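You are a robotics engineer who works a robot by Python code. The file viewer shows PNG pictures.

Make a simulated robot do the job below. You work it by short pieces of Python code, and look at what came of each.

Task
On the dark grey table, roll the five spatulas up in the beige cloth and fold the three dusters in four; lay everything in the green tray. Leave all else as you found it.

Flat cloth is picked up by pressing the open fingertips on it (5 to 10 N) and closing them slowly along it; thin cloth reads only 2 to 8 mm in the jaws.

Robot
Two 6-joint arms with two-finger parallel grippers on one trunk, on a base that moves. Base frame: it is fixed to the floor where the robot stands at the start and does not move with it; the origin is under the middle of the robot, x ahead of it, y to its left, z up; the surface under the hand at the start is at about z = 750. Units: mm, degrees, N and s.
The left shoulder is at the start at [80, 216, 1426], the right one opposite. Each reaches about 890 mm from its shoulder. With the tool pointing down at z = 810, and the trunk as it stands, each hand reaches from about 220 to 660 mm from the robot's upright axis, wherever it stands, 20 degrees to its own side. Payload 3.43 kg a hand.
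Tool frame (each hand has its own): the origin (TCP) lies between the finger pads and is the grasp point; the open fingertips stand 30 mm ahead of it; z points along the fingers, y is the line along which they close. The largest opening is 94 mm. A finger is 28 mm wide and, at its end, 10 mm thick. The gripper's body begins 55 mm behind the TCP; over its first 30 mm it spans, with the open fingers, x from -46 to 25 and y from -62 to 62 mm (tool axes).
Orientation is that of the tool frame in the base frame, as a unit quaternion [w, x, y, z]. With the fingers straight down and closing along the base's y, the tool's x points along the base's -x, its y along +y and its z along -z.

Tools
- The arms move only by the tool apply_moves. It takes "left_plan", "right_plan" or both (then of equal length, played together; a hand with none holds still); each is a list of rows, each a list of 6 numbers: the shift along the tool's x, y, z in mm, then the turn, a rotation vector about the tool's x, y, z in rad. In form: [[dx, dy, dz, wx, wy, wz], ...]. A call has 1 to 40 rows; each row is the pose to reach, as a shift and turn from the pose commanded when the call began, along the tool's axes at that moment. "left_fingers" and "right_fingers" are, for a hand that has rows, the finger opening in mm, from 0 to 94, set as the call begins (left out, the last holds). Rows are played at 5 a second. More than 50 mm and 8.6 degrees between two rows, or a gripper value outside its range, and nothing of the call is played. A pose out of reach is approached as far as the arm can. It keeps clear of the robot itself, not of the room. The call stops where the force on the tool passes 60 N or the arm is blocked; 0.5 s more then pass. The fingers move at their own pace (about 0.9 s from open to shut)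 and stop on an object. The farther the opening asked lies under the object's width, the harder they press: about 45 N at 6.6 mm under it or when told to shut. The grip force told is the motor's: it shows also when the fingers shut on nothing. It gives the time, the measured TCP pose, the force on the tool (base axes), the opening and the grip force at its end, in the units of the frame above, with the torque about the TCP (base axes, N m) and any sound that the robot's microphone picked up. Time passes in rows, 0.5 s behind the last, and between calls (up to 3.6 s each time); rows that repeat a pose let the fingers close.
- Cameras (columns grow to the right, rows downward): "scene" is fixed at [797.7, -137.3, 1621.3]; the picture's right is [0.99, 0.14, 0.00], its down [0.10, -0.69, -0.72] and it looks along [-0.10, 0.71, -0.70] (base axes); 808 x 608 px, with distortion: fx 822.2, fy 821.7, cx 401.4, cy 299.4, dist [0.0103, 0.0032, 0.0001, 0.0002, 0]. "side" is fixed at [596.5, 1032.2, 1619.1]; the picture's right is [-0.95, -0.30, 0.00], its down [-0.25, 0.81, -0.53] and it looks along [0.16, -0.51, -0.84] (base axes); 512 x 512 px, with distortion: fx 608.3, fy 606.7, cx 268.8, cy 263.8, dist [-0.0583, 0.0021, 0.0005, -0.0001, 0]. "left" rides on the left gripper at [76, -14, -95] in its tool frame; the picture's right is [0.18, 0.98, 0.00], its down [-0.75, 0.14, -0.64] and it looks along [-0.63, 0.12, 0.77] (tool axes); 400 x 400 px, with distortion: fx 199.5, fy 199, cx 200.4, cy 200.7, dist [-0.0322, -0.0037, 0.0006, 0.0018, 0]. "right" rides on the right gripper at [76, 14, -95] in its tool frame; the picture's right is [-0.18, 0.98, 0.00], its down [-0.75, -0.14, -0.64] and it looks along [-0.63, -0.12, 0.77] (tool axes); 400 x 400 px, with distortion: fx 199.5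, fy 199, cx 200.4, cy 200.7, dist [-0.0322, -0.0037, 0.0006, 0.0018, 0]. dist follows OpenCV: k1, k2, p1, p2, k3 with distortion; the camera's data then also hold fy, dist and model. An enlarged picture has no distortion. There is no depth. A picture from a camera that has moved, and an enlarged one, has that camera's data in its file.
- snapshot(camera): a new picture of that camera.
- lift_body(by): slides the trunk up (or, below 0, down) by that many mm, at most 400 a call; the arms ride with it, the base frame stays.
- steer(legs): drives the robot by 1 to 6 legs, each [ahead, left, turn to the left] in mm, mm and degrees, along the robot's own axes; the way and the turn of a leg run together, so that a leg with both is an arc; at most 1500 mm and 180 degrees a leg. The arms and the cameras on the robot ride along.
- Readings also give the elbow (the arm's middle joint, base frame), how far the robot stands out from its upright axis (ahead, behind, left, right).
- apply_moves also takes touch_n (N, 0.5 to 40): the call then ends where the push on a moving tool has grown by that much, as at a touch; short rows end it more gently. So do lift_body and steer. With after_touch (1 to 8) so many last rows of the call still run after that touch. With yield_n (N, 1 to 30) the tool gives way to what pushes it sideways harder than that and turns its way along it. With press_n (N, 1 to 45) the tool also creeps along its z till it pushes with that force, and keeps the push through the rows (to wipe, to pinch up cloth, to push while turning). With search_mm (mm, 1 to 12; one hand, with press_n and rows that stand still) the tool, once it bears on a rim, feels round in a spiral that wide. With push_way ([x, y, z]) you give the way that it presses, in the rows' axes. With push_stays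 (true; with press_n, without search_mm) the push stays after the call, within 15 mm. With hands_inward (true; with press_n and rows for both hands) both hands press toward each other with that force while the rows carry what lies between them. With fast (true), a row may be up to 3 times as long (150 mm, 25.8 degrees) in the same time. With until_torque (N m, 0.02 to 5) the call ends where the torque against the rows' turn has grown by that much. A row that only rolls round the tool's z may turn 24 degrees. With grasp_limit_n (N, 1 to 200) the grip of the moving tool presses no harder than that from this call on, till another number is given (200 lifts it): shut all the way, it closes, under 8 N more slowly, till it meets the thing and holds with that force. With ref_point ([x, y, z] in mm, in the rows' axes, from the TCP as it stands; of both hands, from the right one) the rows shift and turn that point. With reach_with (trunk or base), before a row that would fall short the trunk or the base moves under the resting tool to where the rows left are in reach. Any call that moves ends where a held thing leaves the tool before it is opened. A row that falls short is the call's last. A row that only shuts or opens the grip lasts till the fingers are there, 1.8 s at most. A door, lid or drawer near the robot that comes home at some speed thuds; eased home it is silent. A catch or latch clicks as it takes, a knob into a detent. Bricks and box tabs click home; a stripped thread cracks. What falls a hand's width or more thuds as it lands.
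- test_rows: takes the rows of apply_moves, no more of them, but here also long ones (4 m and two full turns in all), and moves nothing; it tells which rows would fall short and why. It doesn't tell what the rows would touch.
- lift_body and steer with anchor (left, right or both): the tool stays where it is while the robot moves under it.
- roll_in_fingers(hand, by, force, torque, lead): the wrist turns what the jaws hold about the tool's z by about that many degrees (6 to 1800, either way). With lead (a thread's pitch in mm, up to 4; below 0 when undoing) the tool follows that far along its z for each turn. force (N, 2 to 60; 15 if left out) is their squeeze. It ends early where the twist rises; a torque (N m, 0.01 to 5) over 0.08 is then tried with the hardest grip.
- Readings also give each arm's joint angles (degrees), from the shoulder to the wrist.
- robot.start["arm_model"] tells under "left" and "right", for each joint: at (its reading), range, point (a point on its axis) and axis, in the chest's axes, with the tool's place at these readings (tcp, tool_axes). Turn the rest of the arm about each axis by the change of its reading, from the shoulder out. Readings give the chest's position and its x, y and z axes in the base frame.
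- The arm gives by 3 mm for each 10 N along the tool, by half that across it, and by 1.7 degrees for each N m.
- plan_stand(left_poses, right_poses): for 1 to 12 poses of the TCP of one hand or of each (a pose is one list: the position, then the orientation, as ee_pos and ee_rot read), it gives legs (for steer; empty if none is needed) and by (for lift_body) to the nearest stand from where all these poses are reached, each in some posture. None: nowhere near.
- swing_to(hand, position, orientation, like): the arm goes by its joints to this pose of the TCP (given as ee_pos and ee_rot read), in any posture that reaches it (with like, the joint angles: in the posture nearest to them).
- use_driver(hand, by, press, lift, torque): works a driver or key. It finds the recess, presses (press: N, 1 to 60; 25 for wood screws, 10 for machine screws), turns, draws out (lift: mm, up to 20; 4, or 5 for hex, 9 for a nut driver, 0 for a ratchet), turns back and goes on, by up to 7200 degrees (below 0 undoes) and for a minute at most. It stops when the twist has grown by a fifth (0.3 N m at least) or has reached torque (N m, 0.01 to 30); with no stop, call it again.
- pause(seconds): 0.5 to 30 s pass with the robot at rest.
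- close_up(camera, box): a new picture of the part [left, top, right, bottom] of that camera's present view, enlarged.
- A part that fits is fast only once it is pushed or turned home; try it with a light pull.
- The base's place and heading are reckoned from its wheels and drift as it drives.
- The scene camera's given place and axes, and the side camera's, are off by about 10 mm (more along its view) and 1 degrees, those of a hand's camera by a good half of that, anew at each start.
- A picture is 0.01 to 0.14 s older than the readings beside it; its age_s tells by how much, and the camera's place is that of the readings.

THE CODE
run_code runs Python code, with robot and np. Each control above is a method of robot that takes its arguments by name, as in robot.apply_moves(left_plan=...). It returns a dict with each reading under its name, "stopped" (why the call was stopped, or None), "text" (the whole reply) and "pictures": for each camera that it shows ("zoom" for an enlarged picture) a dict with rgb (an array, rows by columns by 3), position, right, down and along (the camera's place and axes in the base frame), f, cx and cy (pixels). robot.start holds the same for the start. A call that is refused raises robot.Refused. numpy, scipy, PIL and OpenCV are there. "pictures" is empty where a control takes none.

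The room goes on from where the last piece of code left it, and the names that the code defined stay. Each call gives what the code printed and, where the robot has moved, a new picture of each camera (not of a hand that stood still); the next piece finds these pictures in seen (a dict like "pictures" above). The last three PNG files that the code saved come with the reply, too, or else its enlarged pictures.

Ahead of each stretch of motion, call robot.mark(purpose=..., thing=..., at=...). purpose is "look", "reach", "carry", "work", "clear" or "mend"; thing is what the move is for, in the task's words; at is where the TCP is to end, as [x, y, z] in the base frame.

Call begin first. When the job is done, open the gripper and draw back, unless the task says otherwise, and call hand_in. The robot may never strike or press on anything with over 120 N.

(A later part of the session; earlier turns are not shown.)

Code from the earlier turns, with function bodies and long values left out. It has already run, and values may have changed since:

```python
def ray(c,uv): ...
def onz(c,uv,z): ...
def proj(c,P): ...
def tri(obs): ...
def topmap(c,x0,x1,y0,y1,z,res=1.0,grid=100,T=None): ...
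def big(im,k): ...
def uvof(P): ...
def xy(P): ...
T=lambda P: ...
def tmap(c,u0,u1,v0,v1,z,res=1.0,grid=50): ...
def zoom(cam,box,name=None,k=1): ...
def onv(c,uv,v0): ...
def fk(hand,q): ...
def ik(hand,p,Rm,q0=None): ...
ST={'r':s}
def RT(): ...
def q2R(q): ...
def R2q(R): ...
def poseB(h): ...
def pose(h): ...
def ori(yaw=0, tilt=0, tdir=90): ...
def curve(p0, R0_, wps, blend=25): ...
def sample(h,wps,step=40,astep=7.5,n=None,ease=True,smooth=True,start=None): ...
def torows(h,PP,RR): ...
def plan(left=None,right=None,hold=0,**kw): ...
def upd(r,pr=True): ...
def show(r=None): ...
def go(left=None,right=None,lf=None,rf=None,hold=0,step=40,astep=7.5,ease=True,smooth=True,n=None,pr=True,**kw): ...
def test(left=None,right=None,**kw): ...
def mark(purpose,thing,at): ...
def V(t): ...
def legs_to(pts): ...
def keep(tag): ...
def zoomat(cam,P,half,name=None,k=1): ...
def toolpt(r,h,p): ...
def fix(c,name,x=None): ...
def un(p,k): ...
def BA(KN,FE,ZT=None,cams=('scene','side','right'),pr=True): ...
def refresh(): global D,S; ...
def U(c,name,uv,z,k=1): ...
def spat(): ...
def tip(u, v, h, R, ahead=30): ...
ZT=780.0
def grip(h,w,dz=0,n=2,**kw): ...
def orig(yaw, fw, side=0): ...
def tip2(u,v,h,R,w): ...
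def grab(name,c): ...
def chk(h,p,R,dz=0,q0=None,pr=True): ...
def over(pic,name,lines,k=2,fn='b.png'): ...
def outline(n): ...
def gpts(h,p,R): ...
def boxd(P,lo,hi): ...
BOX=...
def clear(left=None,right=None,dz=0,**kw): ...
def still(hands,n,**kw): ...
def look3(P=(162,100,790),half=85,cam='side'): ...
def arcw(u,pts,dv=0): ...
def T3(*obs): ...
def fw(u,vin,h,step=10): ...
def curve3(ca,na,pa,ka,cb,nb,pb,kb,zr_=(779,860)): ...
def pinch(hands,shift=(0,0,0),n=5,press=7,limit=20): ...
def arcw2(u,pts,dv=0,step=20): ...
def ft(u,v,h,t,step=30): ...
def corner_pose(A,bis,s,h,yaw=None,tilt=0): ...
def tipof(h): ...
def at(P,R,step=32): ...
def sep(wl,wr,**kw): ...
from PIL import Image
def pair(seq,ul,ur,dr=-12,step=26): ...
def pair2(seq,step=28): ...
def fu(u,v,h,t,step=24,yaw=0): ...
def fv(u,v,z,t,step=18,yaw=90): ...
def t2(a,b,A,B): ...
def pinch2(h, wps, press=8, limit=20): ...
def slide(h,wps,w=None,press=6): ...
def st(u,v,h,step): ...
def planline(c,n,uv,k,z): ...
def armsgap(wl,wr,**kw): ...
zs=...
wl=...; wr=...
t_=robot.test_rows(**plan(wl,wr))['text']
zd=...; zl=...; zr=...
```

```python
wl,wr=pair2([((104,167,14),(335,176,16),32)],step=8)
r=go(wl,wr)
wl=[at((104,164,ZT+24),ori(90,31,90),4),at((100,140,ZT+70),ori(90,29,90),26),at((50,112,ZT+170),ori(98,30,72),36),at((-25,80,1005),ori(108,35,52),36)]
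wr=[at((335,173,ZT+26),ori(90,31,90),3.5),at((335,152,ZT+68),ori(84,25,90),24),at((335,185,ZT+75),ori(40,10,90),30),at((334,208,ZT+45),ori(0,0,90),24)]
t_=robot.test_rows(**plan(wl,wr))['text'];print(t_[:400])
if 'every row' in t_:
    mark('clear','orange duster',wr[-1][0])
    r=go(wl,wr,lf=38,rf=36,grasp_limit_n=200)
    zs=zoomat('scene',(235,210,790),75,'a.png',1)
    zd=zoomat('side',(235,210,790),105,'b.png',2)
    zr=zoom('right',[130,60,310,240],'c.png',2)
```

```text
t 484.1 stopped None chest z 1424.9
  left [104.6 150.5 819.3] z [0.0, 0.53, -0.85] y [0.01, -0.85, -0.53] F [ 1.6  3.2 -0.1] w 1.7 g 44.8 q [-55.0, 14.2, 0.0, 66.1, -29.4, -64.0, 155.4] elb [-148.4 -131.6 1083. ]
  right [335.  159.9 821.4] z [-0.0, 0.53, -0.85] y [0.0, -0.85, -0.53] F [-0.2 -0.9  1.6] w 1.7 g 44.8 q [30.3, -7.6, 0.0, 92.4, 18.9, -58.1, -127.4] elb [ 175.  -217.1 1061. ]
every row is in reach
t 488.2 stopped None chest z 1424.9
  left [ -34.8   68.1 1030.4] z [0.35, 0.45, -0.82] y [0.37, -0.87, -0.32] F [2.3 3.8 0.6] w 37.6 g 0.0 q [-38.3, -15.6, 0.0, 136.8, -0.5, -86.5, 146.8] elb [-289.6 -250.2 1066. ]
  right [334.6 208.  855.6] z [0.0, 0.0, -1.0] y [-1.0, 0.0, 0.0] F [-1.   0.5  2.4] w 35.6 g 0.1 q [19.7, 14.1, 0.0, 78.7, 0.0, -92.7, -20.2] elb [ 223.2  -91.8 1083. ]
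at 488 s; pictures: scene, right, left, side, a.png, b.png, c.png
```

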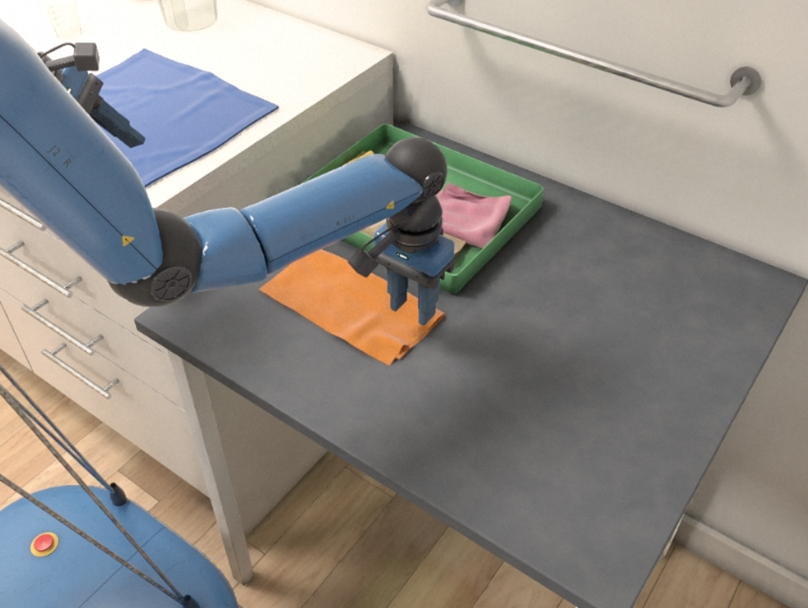

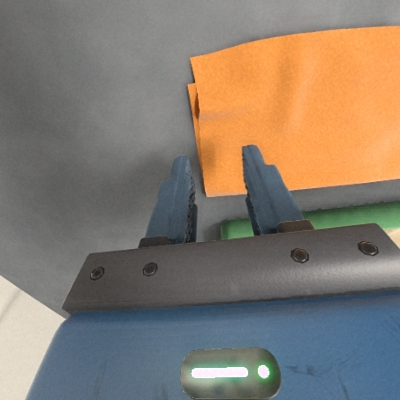

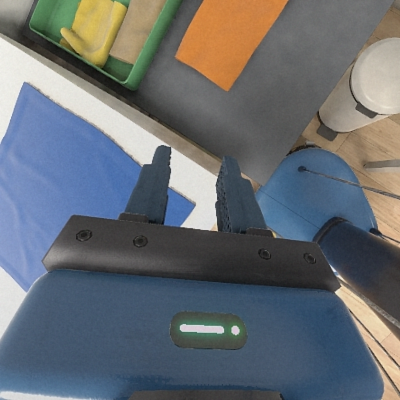

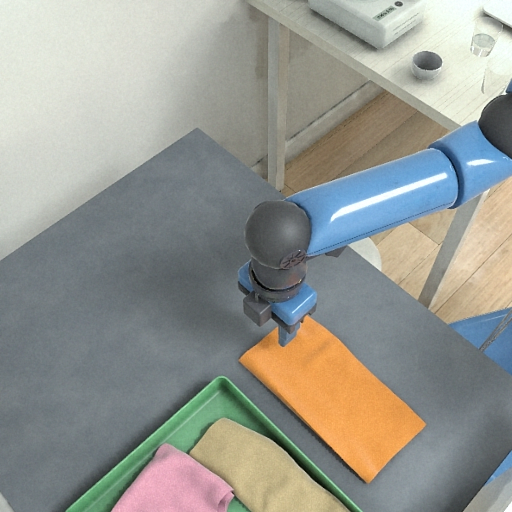

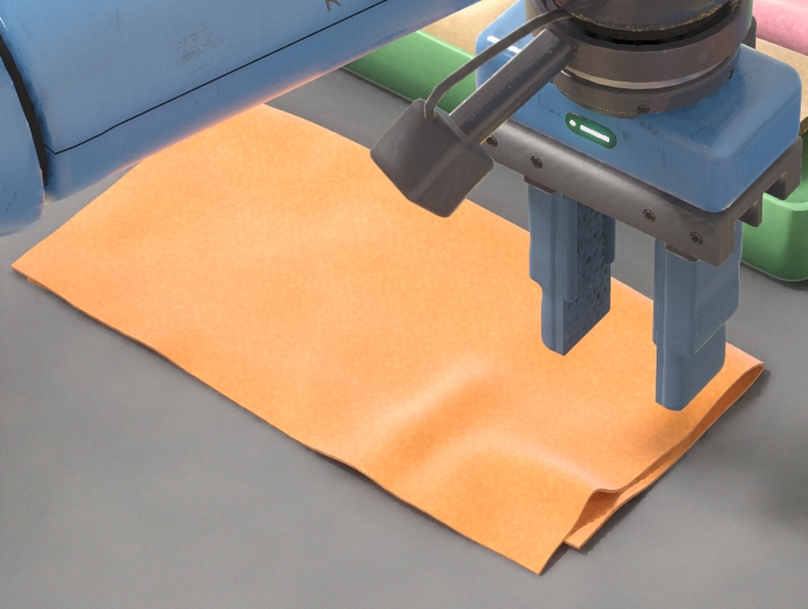

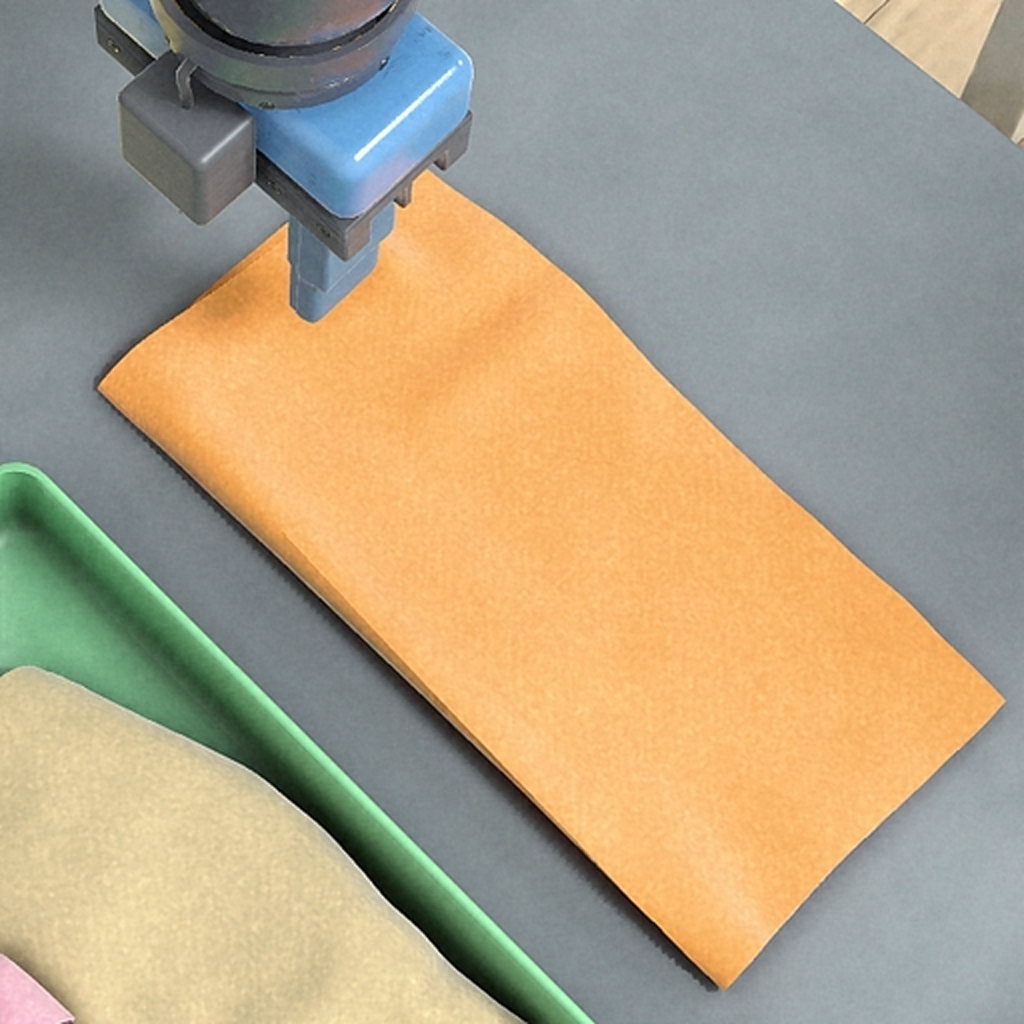

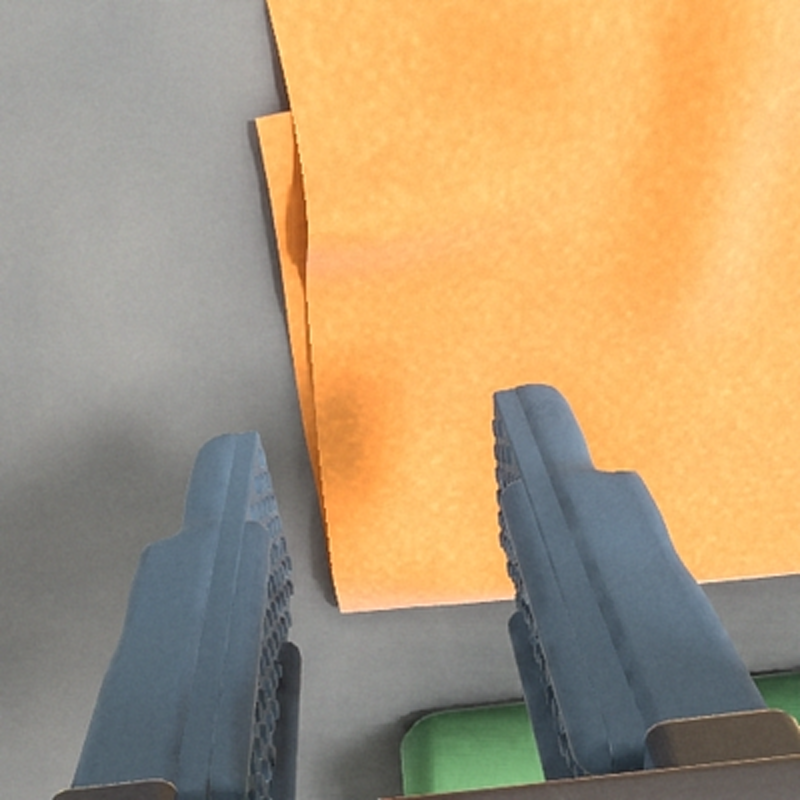

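```python
print('bottom');curve3(zs,'scene',[(580,547),(610,513),(650,479),(690,440),(725,405),(760,370)],1,zr,'right',[(255,119),(268,190),(283,280),(295,370),(310,450),(325,520),(338,600)],2,zr_=(775,810))
print('top');curve3(zs,'scene',[(540,573),(562,541),(585,506),(600,490),(620,489),(655,462),(690,432),(720,395),(750,370)],1,zr,'right',[(268,0),(291,110),(305,200),(307,270),(312,370),(320,460),(328,530),(341,610)],2,zr_=(775,810))
print(U(zd,'side',[(1005,701),(870,835),(724,989),(98,387),(430,172),(680,392)],784,2).round())
```

```text
bottom
(580, 547) [348.1 159.7 782. ] 0.2
(610, 513) [348.3 176.8 783.8] 0.2
(650, 479) [349.7 198.5 782.5] 0.2
(690, 440) [350.3 221.9 782.2] 0.2
(725, 405) [350.5 243.4 781.8] 0.1
(760, 370) [351.3 264.3 782.5] 3.2
top
(540, 573) [342.8 144.2 779.5] 0.4
(562, 541) [341.9 157.9 782.5] 0.1
(585, 506) [341.8 171.3 788. ] 0.2
(600, 490) [342.9 178.5 790.2] 0.1
(620, 489) [344.6 188.  783.5] 0.4
(655, 462) [346.8 205.7 783. ] 0.2
(690, 432) [348.7 224.2 783.2] 0.2
(720, 395) [349.5 241.5 787.8] 0.1
(750, 370) [350.2 259.3 786. ] 0.1
[[100. 151. 784.]
 [104. 208. 784.]
 [105. 268. 784.]
 [351. 268. 784.]
 [330. 144. 784.]
 [226. 145. 784.]]
at 488 s; pictures: none, as the robot has not moved
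```

```python
Rg=ori(-6.5,1.2,173.5)
mark('reach','orange duster',(328,196,811))
r=go(None,[at((327.8,196,ZT+12),Rg,20)])
r=go(None,[at((327.8,196,ZT-2),Rg,5)],touch_n=6)
r=still(['right'],3,press_n=9)
print(tipof('right'))
zs=zoomat('scene',(328,196,790),30,'a.png',1)
zr=zoom('right',[150,90,290,230],'c.png',2)
```

```text
t 489.3 stopped None chest z 1424.9
  left [ -35.3   68.2 1030.1] z [0.35, 0.45, -0.82] y [0.37, -0.87, -0.32] F [2.3 3.9 0.6] w 37.6 g 0.0 q [-38.3, -15.6, 0.0, 136.8, -0.6, -86.5, 146.7] elb [-289.6 -250.2 1066. ]
  right [328.  196.  821.9] z [-0.02, 0.01, -1.0] y [-0.99, 0.11, 0.02] F [-2.   1.2  1.5] w 35.6 g 0.1 q [20.1, 12.5, 0.0, 74.8, 1.4, -87.4, -14.8] elb [ 220.8 -100.  1079. ]
t 490.7 stopped stopped in row 4 (right hand): the force on the tool changed by as much as was asked; the commanded pose now lies on the row's line, as far along as the tool got chest z 1424.9
  left [ -35.1   68.2 1030. ] z [0.35, 0.45, -0.82] y [0.37, -0.87, -0.32] F [1.4 3.2 0.9] w 37.6 g 0.2 q [-38.3, -15.6, 0.0, 136.8, -0.6, -86.5, 146.7] elb [-289.6 -250.2 1066. ]
  right [328.1 196.7 812.9] z [-0.02, -0.0, -1.0] y [-0.99, 0.12, 0.02] F [-1.7  0.9  2.5] w 35.6 g 0.0 q [19.8, 13.0, 0.0, 72.4, 0.9, -85.8, -14.0] elb [ 221.6  -97.3 1080. ]
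t 491.5 stopped None chest z 1425.1
  left [ -35.6   67.4 1030.4] z [0.35, 0.45, -0.82] y [0.37, -0.87, -0.32] F [1.1 3.6 0.5] w 37.6 g 0.1 q [-38.3, -15.6, 0.0, 136.7, -0.6, -86.4, 146.7] elb [-289.6 -250.2 1066. ]
  right [328.1 196.5 812.5] z [-0.01, 0.0, -1.0] y [-0.99, 0.12, 0.01] F [-2.4 -2.  10.5] w 35.6 g 0.1 q [19.8, 13.2, 0.0, 72.0, 0.8, -85.4, -14.0] elb [ 221.1  -96.4 1081. ]
[327.7 196.5 782.5]
at 492 s; pictures: scene, right, side, a.png, c.png
```

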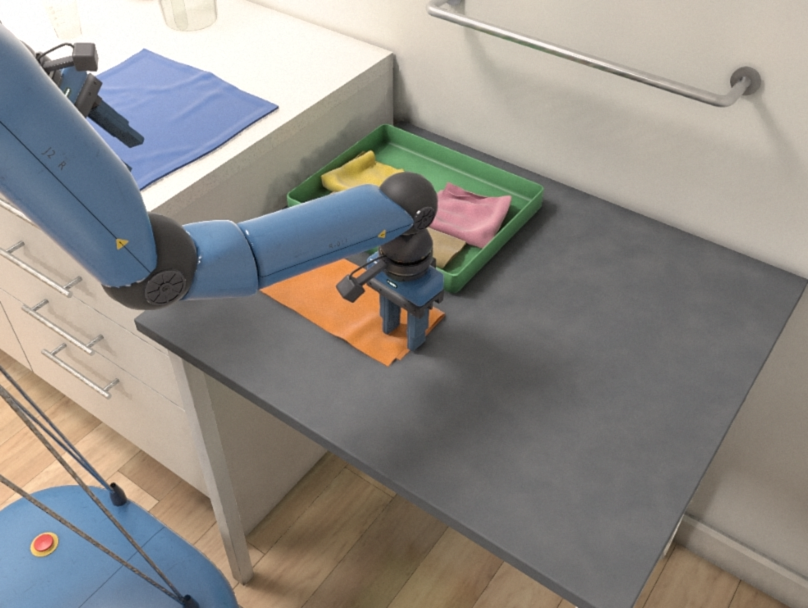

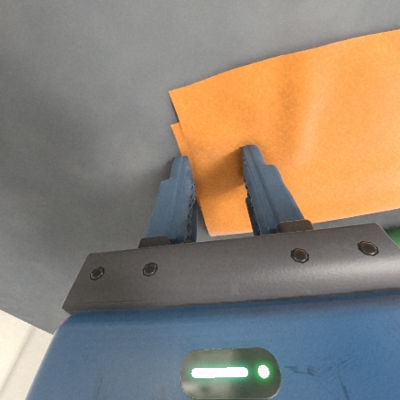

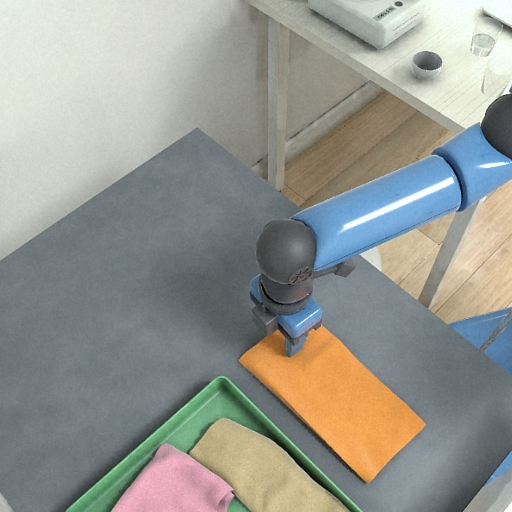

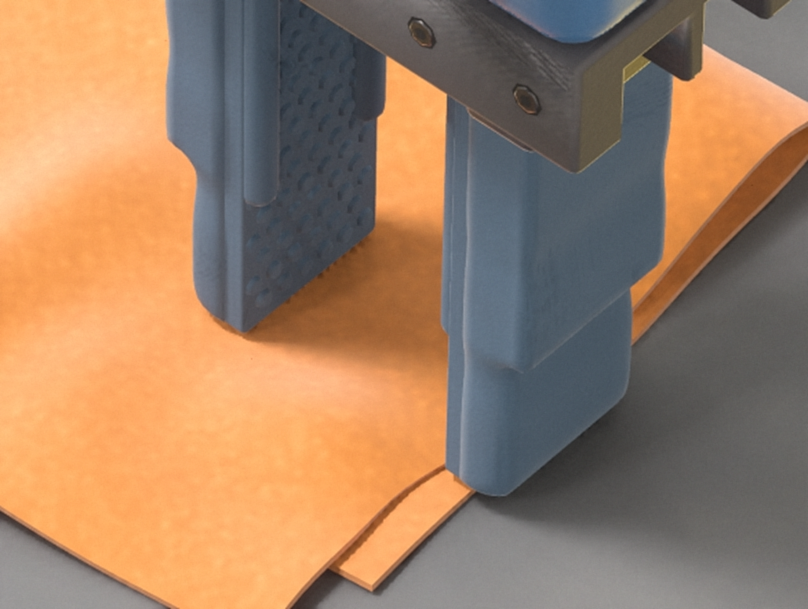

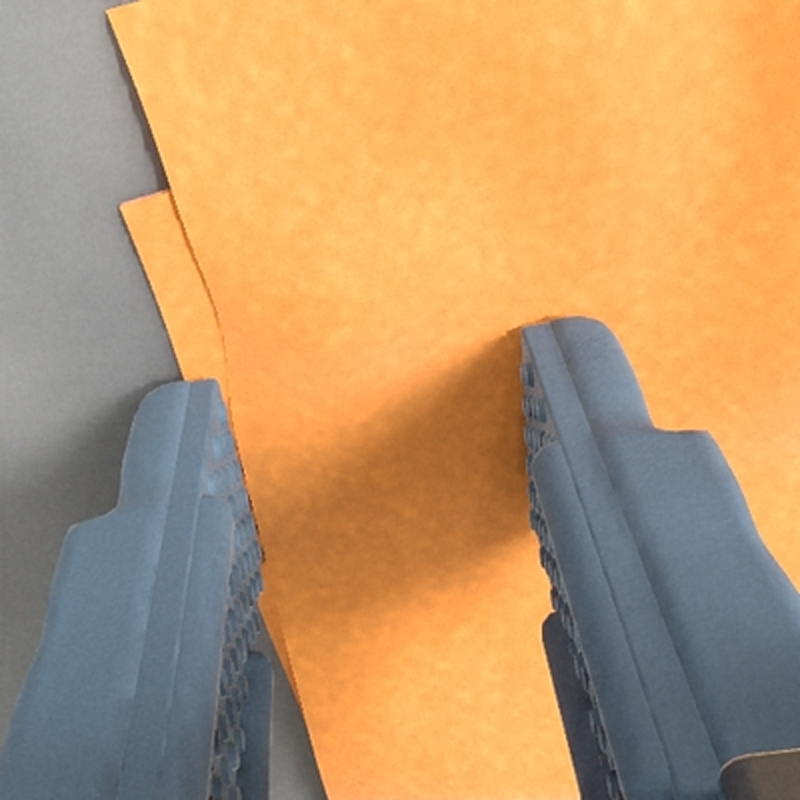

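```python
r=pinch(['right'],shift=(-8,1,0),n=10,press=9)
print(tipof('right'))
zs=zoomat('scene',(318,200,790),40,'a.png',1)
zr=zoom('right',[150,70,290,210],'c.png',2)
zd=zoomat('side',(240,210,790),105,'b.png',2)
```

```text
t 495.8 stopped None chest z 1424.9
  left [ -35.4   67.4 1030.4] z [0.35, 0.45, -0.82] y [0.37, -0.87, -0.32] F [1.4 3.3 0.7] w 37.6 g 0.2 q [-38.3, -15.6, 0.0, 136.8, -0.6, -86.5, 146.7] elb [-289.6 -250.2 1066. ]
  right [320.9 198.  812.5] z [-0.02, 0.0, -1.0] y [-0.99, 0.12, 0.02] F [2.3 1.3 9.7] w 2.0 g 18.3 q [18.9, 13.0, 0.0, 72.3, 1.0, -85.6, -13.0] elb [ 220.3  -96.9 1080. ]
[320.3 198.  782.5]
at 496 s; pictures: scene, right, side, a.png, c.png, b.png
```

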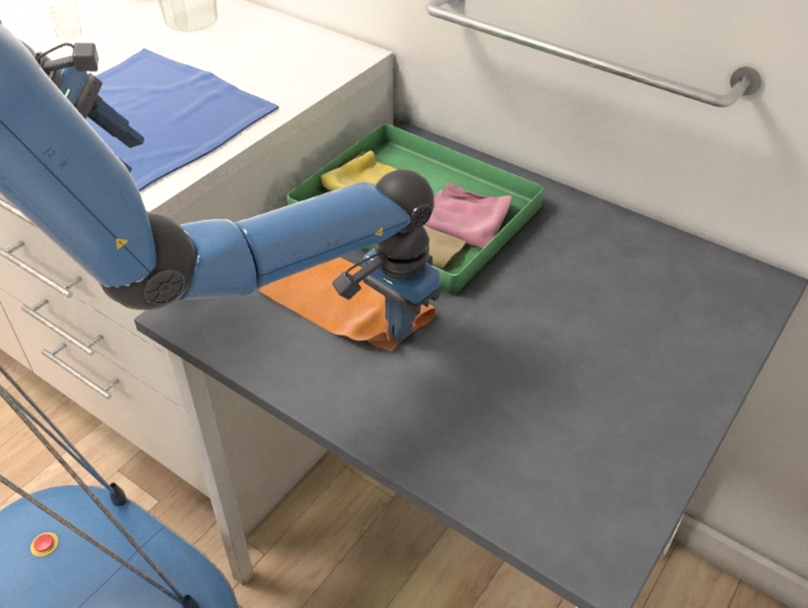

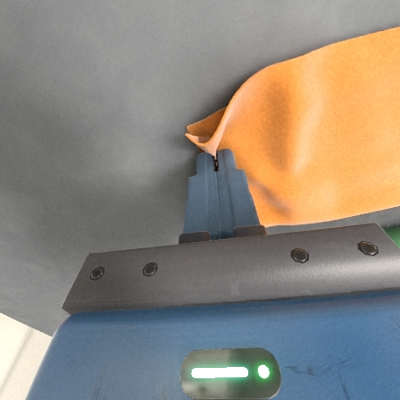

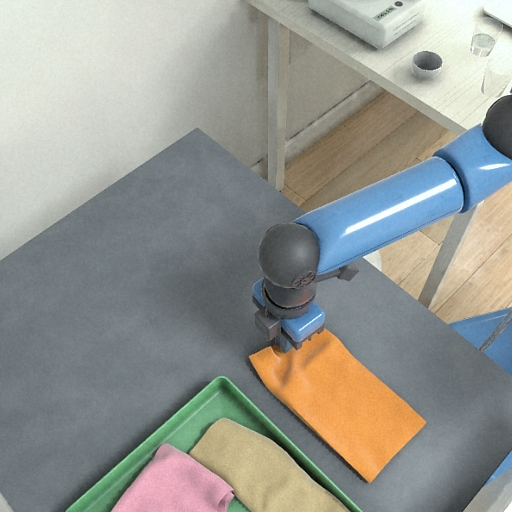

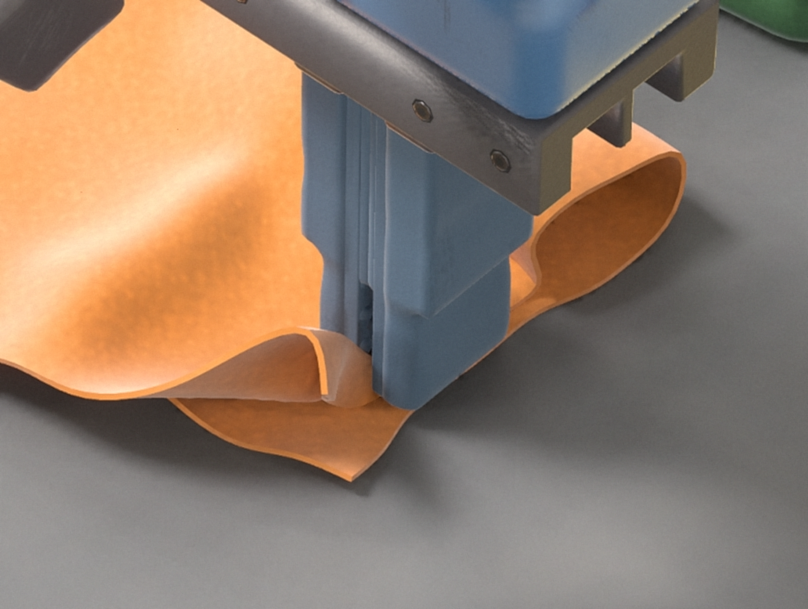

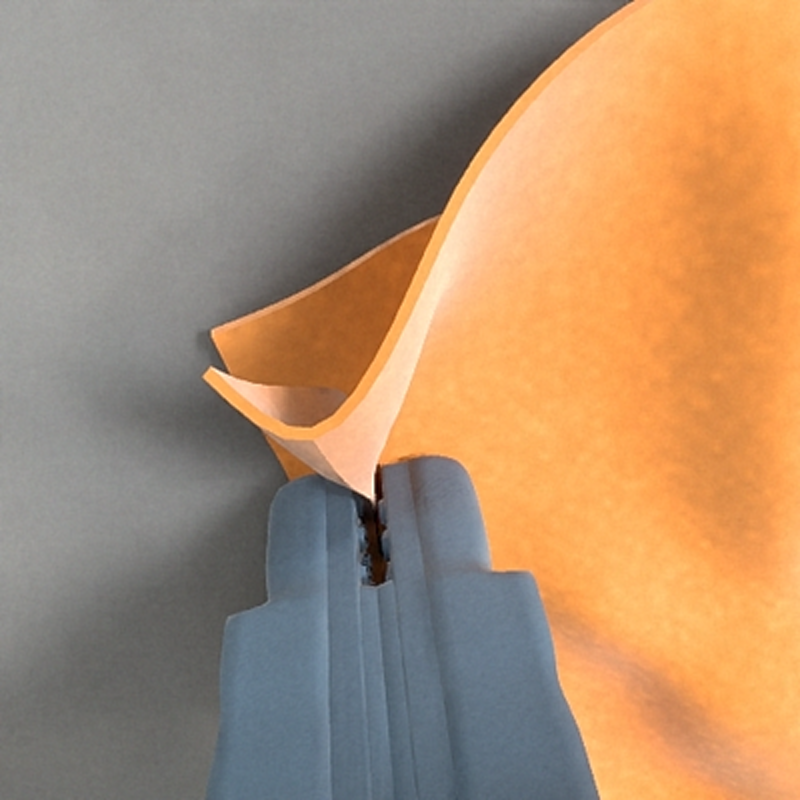

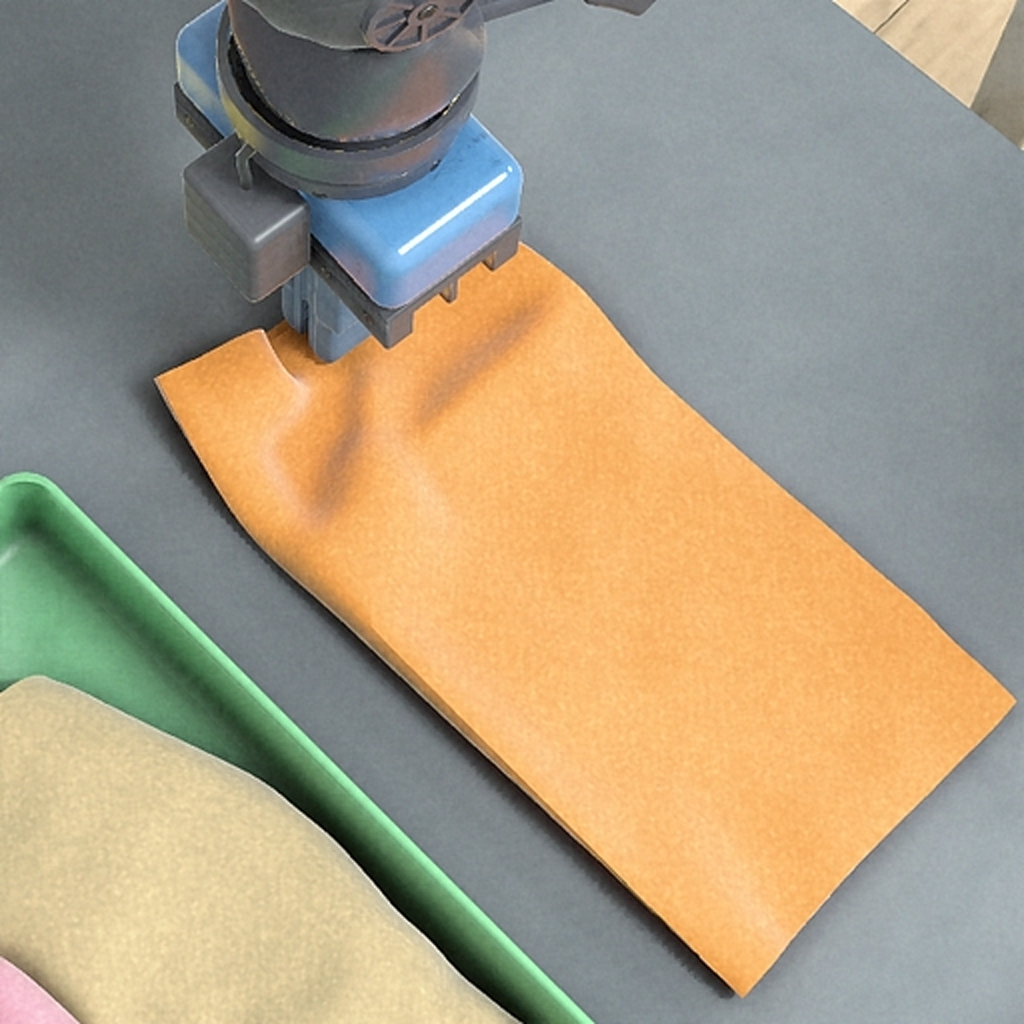

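```python
F=tipof('right');Rt=ori(-6.5,5,173.5)
mark('mend','orange duster',(225,207,855))
wr=[at(F+[2,0,1.4],ori(-6.5,3.5,173.5),1.4),at(F+[5,-0.5,2.2],Rt,1.4),at(F+[6,-0.5,20],Rt,12),at((300,203,ZT+58),ori(-3,2,175),26)]
r=go(None,wr,rf=30,grasp_limit_n=200)
zs=zoomat('scene',(235,210,790),75,'a.png',1)
zd=zoomat('side',(235,210,790),105,'b.png',2)
```

```text
t 499.1 stopped None chest z 1424.9
  left [ -35.3   68.4 1030.1] z [0.35, 0.45, -0.82] y [0.37, -0.87, -0.32] F [1.2 3.3 0.9] w 37.6 g 0.1 q [-38.3, -15.6, 0.0, 136.8, -0.6, -86.5, 146.7] elb [-289.6 -250.2 1066. ]
  right [300.1 201.9 864.1] z [-0.03, 0.0, -1.0] y [-1.0, 0.05, 0.03] F [-0.4 -0.5  0.6] w 30.0 g 0.0 q [16.5, 11.5, 0.0, 83.8, 1.9, -95.7, -14.0] elb [ 212.5 -103.5 1077. ]
at 499 s; pictures: scene, right, side, a.png, b.png
```

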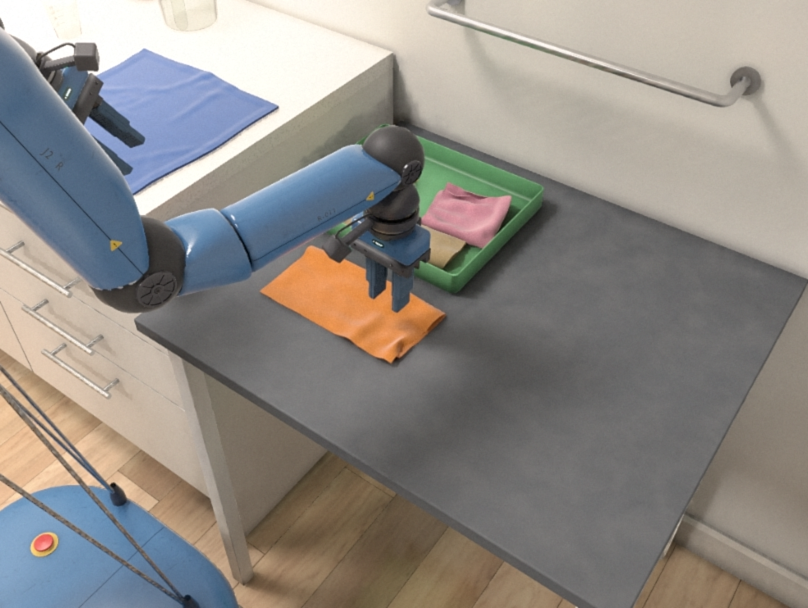

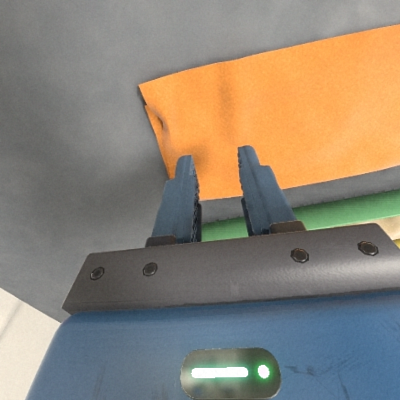

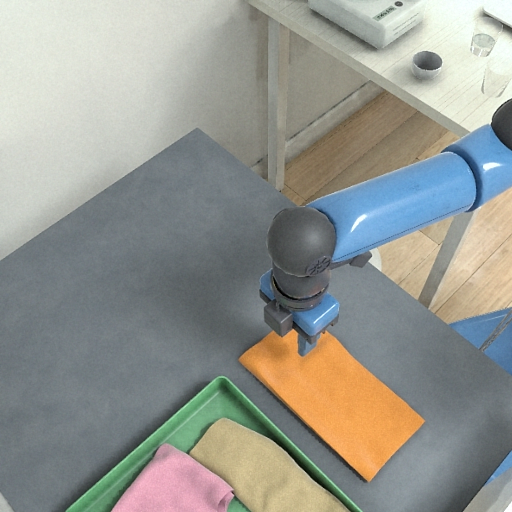

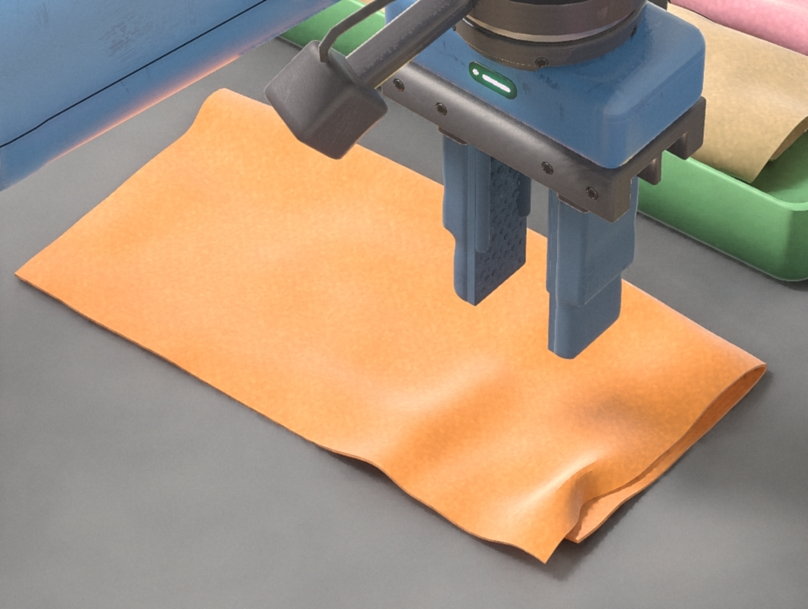

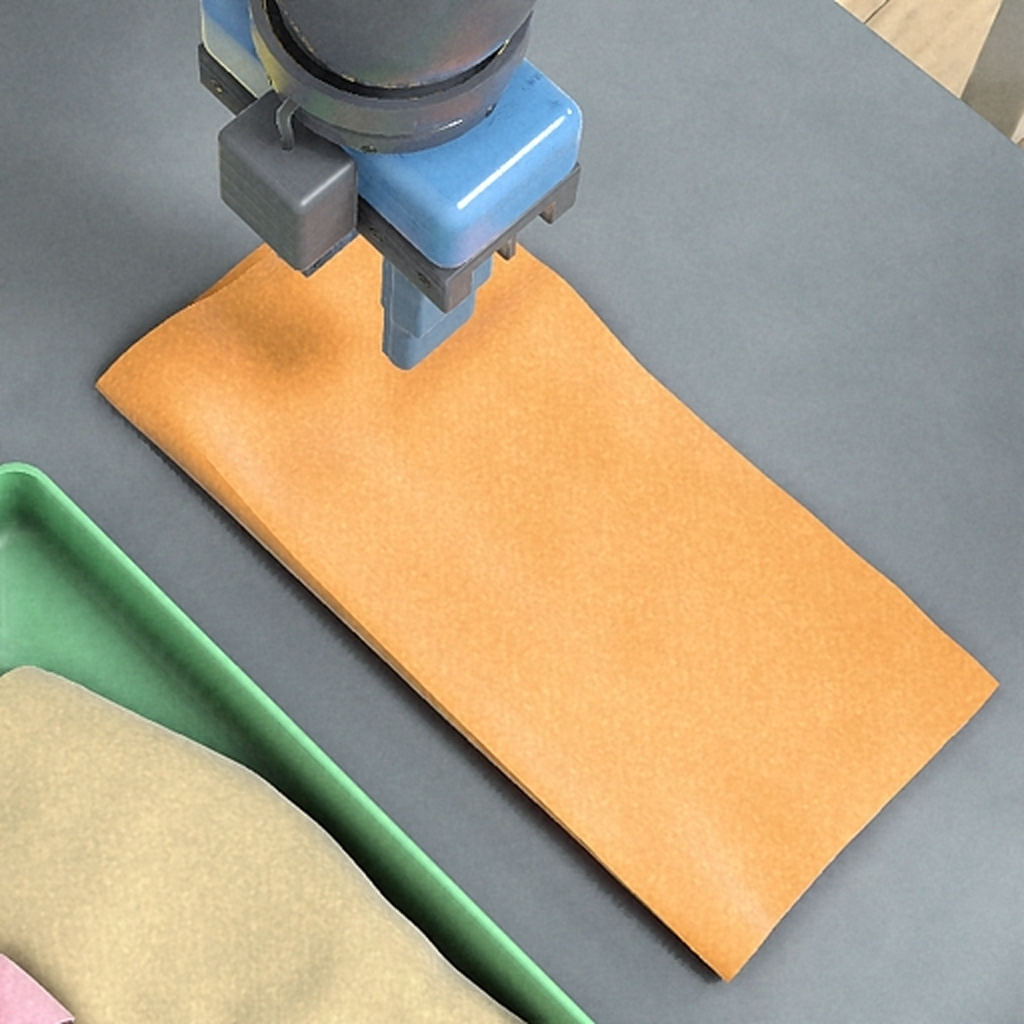

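```python
s=robot.snapshot(camera='scene')['pictures']['scene'];Image.fromarray(s['rgb']).save('s.png')
z1=zoomat('scene',(226,207,780),75,'z1.png')
z2=zoomat('side',(226,207,780),90,'z2.png')
print(tipof('right'),tipof('left'))
```

```text
[299.1 201.9 834.1] [ -24.8   81.8 1005.4]
at 499 s; pictures: s.png, z1.png, z2.png
```

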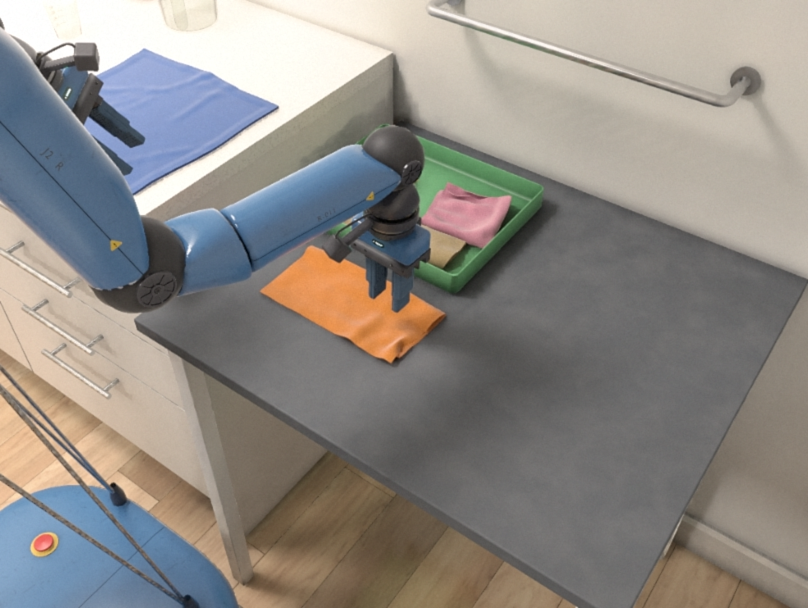

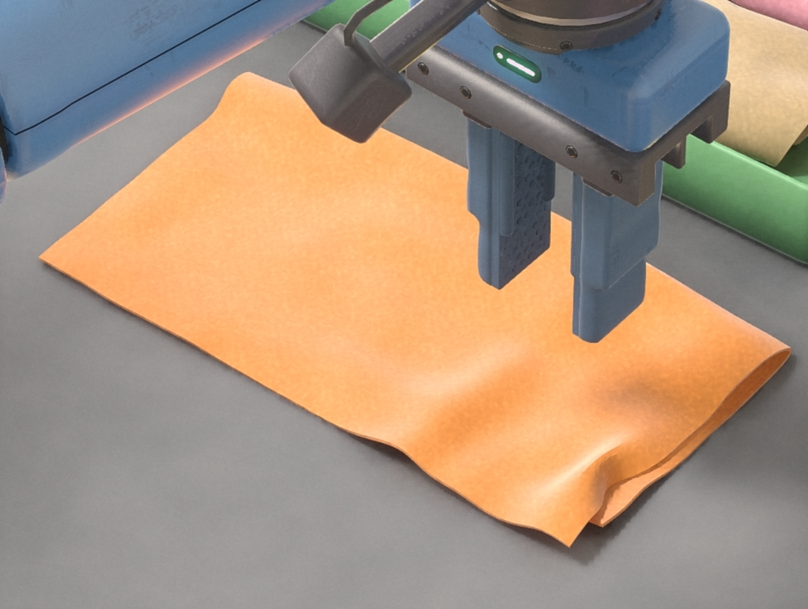

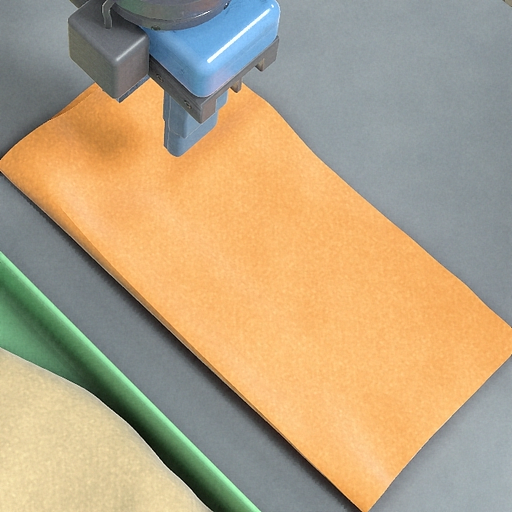

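```python
print(U(z1,'scene',[(40,259),(569,546),(603,525)],783))
print(U(z1,'scene',[(246,73),(790,351)],790))
print(U(z2,'side',[(368,510),(0,163)],788))
print(U(z2,'side',[(511,325),(511,350)],783))
im=tmap(fix(z1,'scene'),80,380,120,300,784,res=0.4,grid=20);Image.fromarray(im).save('m.png')
im=tmap(fix(z2,'side'),80,380,120,300,784,res=0.4,grid=20);Image.fromarray(im).save('m2.png')
```

```text
[[105.4 145.8 783. ]
 [343.  146.5 783. ]
 [346.8 160.8 783. ]]
[[104.7 263.2 790. ]
 [356.  260.2 790. ]]
[[105.7 264.3 788. ]
 [349.9 266.7 788. ]]
[[113.  146.2 783. ]
 [105.4 156.1 783. ]]
at 499 s; pictures: m.png, m2.png
```

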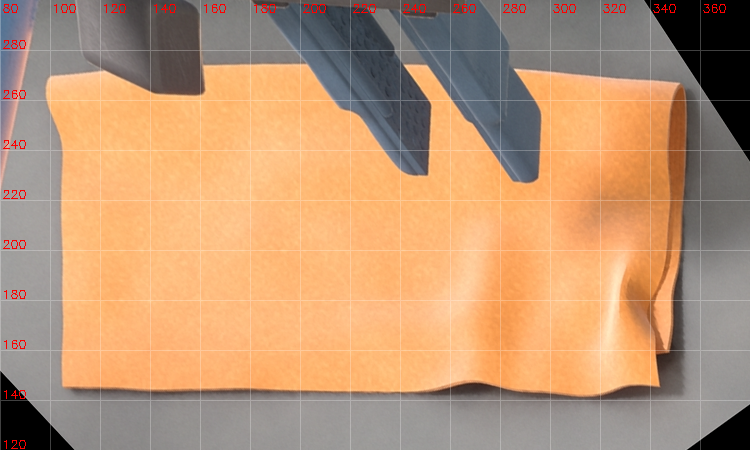

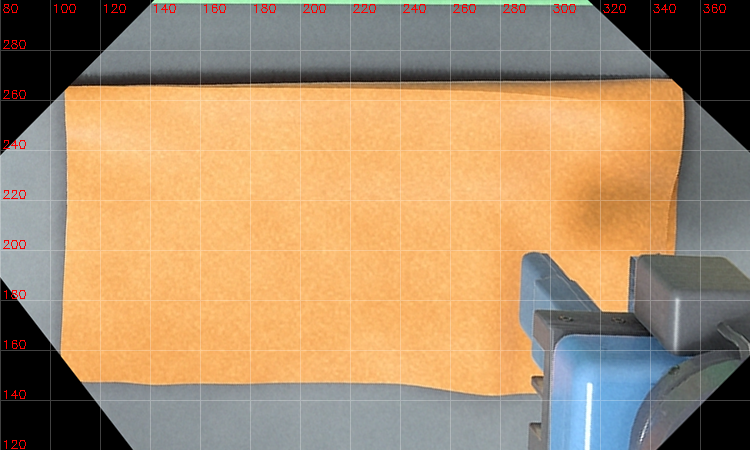

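```python
z3=zoomat('side',(175,450,790),130,'z3.png')
im=tmap(fix(z3,'side'),-10,360,290,600,790,res=0.5,grid=50);Image.fromarray(im).save('m.png')
z4=zoomat('scene',(175,450,790),80,'z4.png')
for P,t in [((165,565,868),46),((165,555,868),46),((165,545,868),50),((165,520,830),44),((165,497,805),44),((165,497,805),50)]:
    p,R,_=fv(*P,t,18,-90)
    for dz in (0,-60):
        print(P,t,dz,end=' ');chk('right',p,R,dz)
print(BOX)
```

```text
(165, 565, 868) 46 0 right err 36.0 q [ -2.  51.   0.  12.  -3. -16.  94.] elbow [ 173.   96. 1224.] wrist [ 166.  362. 1047.]
(165, 565, 868) 46 -60 right err 5.4 q [ -2.  55.   0.  12.  -3. -21.  94.] elbow [ 172.  111. 1188.] wrist [ 165.  390. 1033.]
(165, 555, 868) 46 0 right err 27.8 q [ -2.  50.   0.  12.  -3. -16.  94.] elbow [ 173.   95. 1222.] wrist [ 166.  360. 1043.]
(165, 555, 868) 46 -60 right err 0.0 q [ -2.  50.   0.  23.  -2. -27.  93.] elbow [ 172.   93. 1159.] wrist [ 165.  386. 1031.]
(165, 545, 868) 50 0 right err 17.7 q [ -2.  49.   0.  12.  -6. -11.  96.] elbow [ 172.   89. 1214.] wrist [ 166.  350. 1028.]
(165, 545, 868) 50 -60 right err 0.0 q [ -2.  42.   0.  37.  -2. -28.  93.] elbow [ 173.   61. 1119.] wrist [ 165.  365. 1019.]
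(165, 520, 830) 44 0 right err 22.7 q [ -2.  47.   0.  12.  -4. -14.  95.] elbow [ 173.   82. 1204.] wrist [ 166.  337. 1011.]
(165, 520, 830) 44 -60 right err 0.0 q [ -2.  41.   0.  34.  -2. -31.  93.] elbow [ 173.   60. 1118.] wrist [165. 357. 999.]
(165, 497, 805) 44 0 right err 20.4 q [ -2.  44.   0.  12.  -5. -12.  96.] elbow [ 173.   72. 1191.] wrist [166. 317. 986.]
(165, 497, 805) 44 -60 right err 0.0 q [ -2.  37.   0.  38.  -2. -30.  93.] elbow [ 173.   38. 1096.] wrist [165. 334. 974.]
(165, 497, 805) 50 0 right err 19.6 q [ -2.  42.   0.  12. -13.  -5. 103.] elbow [ 172.   64. 1183.] wrist [166. 303. 970.]
(165, 497, 805) 50 -60 right err 0.0 q [ -2.  34.   0.  40.  -3. -23.  94.] elbow [ 173.   24. 1084.] wrist [165. 317. 956.]
{'counter': ([-900, 30, 0], [-18, 650, 915]), 'wall': ([-900, 645, 0], [1100, 700, 2000]), 'bar': ([95, 568, 1040], [585, 645, 1068]), 'whitetab': ([300, -1200, 0], [1100, -380, 790]), 'jar': ([-340, 470, 900], [-170, 620, 1100])}
at 499 s; pictures: z3.png, m.png, z4.png
```

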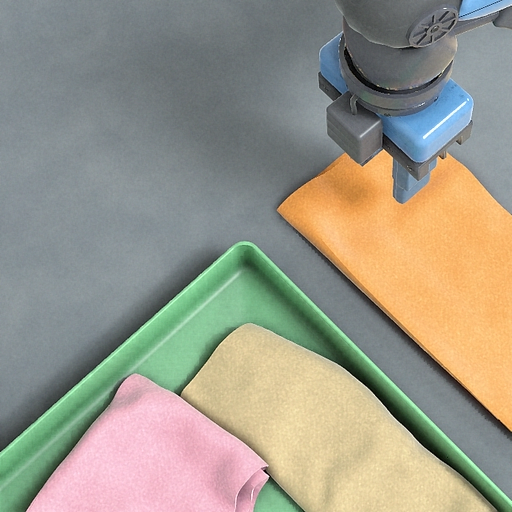

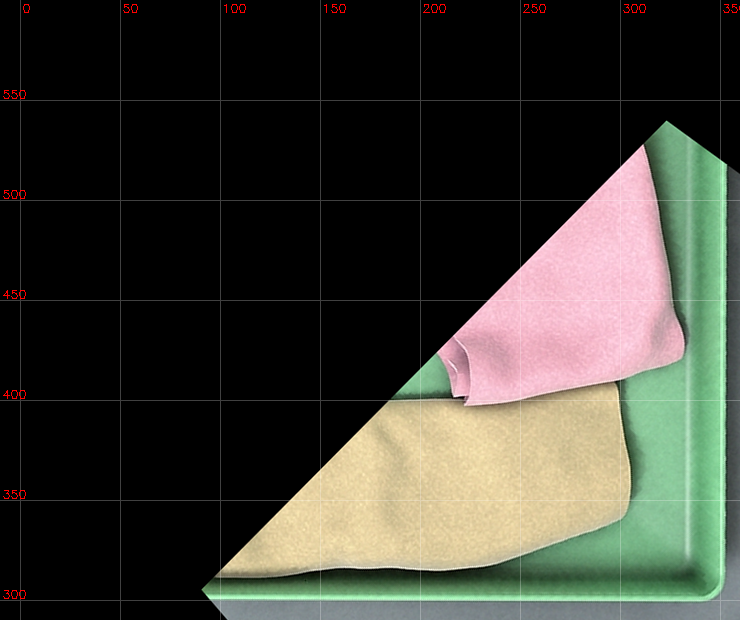

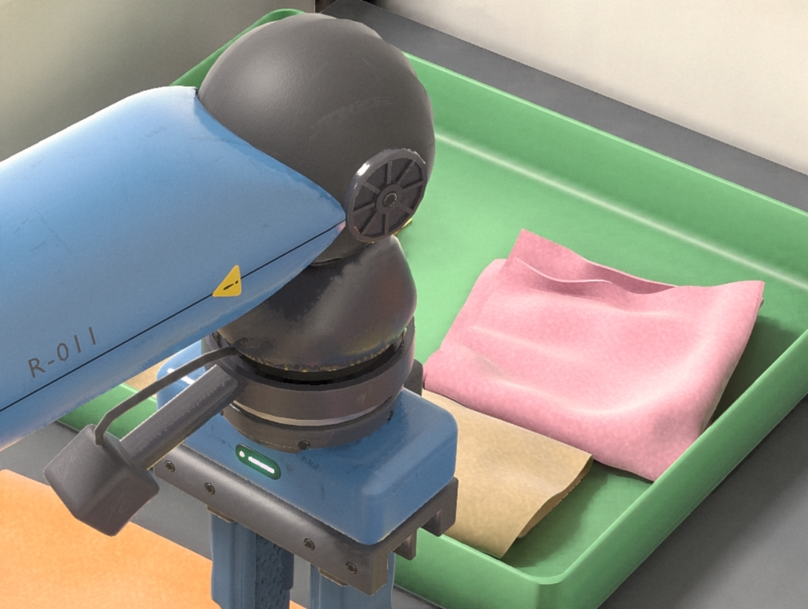

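```python
pl,Rl=pose('left')
for dz in (0,-60,-70): chk('left',pl,Rl,dz)
p,R,_=fu(228,208,2,0)
for dz in (0,-60,-70): chk('right',p,R,dz)
wr=[at((262,205,846),ori(-1,1,175)),at((228,208,852),ori(0,0))]
clear(None,wr)
print(robot.test_rows(**plan(None,wr))['text'])
print(ST['r']['chest position'])
# whole later path
wr=[fu(228,208,2,0),fu(228,208,120,0),at((215,270,945),ori(-35,12,90)),at((185,400,955),ori(-75,35,90)),fv(165,520,915,46,24,-90),fv(165,555,875,46,24,-90),fv(165,520,825,44,18,-90),fv(165,497,805,44,18,-90)]
clear(None,wr,dz=-65)
```

```text
left err 0.0 q [-38. -16.   0. 137.  -0. -86. 147.] elbow [-290. -250. 1066.] wrist [-107.  -23. 1199.]
left err 0.0 q [ -38.   -9.    0.  144.   -0. -100.  147.] elbow [-265. -219. 1002.] wrist [-107.  -23. 1199.]
left err 0.0 q [ -38.   -8.    0.  145.   -0. -102.  147.] elbow [-260. -213.  991.] wrist [-107.  -23. 1199.]
right err 0.0 q [  6.  11.   0.  75.  -0. -86.  -7.] elbow [ 192. -104. 1076.] wrist [ 228.  208. 1017.]
right err 0.0 q [  6.  10.   0.  87.  -0. -97.  -7.] elbow [ 191. -110. 1014.] wrist [ 228.  208. 1017.]
right err 0.0 q [  6.  10.   0.  89.  -0. -99.  -7.] elbow [ 191. -109. 1004.] wrist [ 228.  208. 1017.]
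{'right ik': 0, 'right j6': -99, 'right j7': 13, 'right table': 130, 'arms': 156}
every row is in reach
[143.4, 385.1, 1424.9]
{'right ik': np.float64(12.0), 'right j6': -115, 'right j7': 93, 'right table': 38, 'right bar': 52, 'arms': 97}
at 499 s; pictures: scene, side
```

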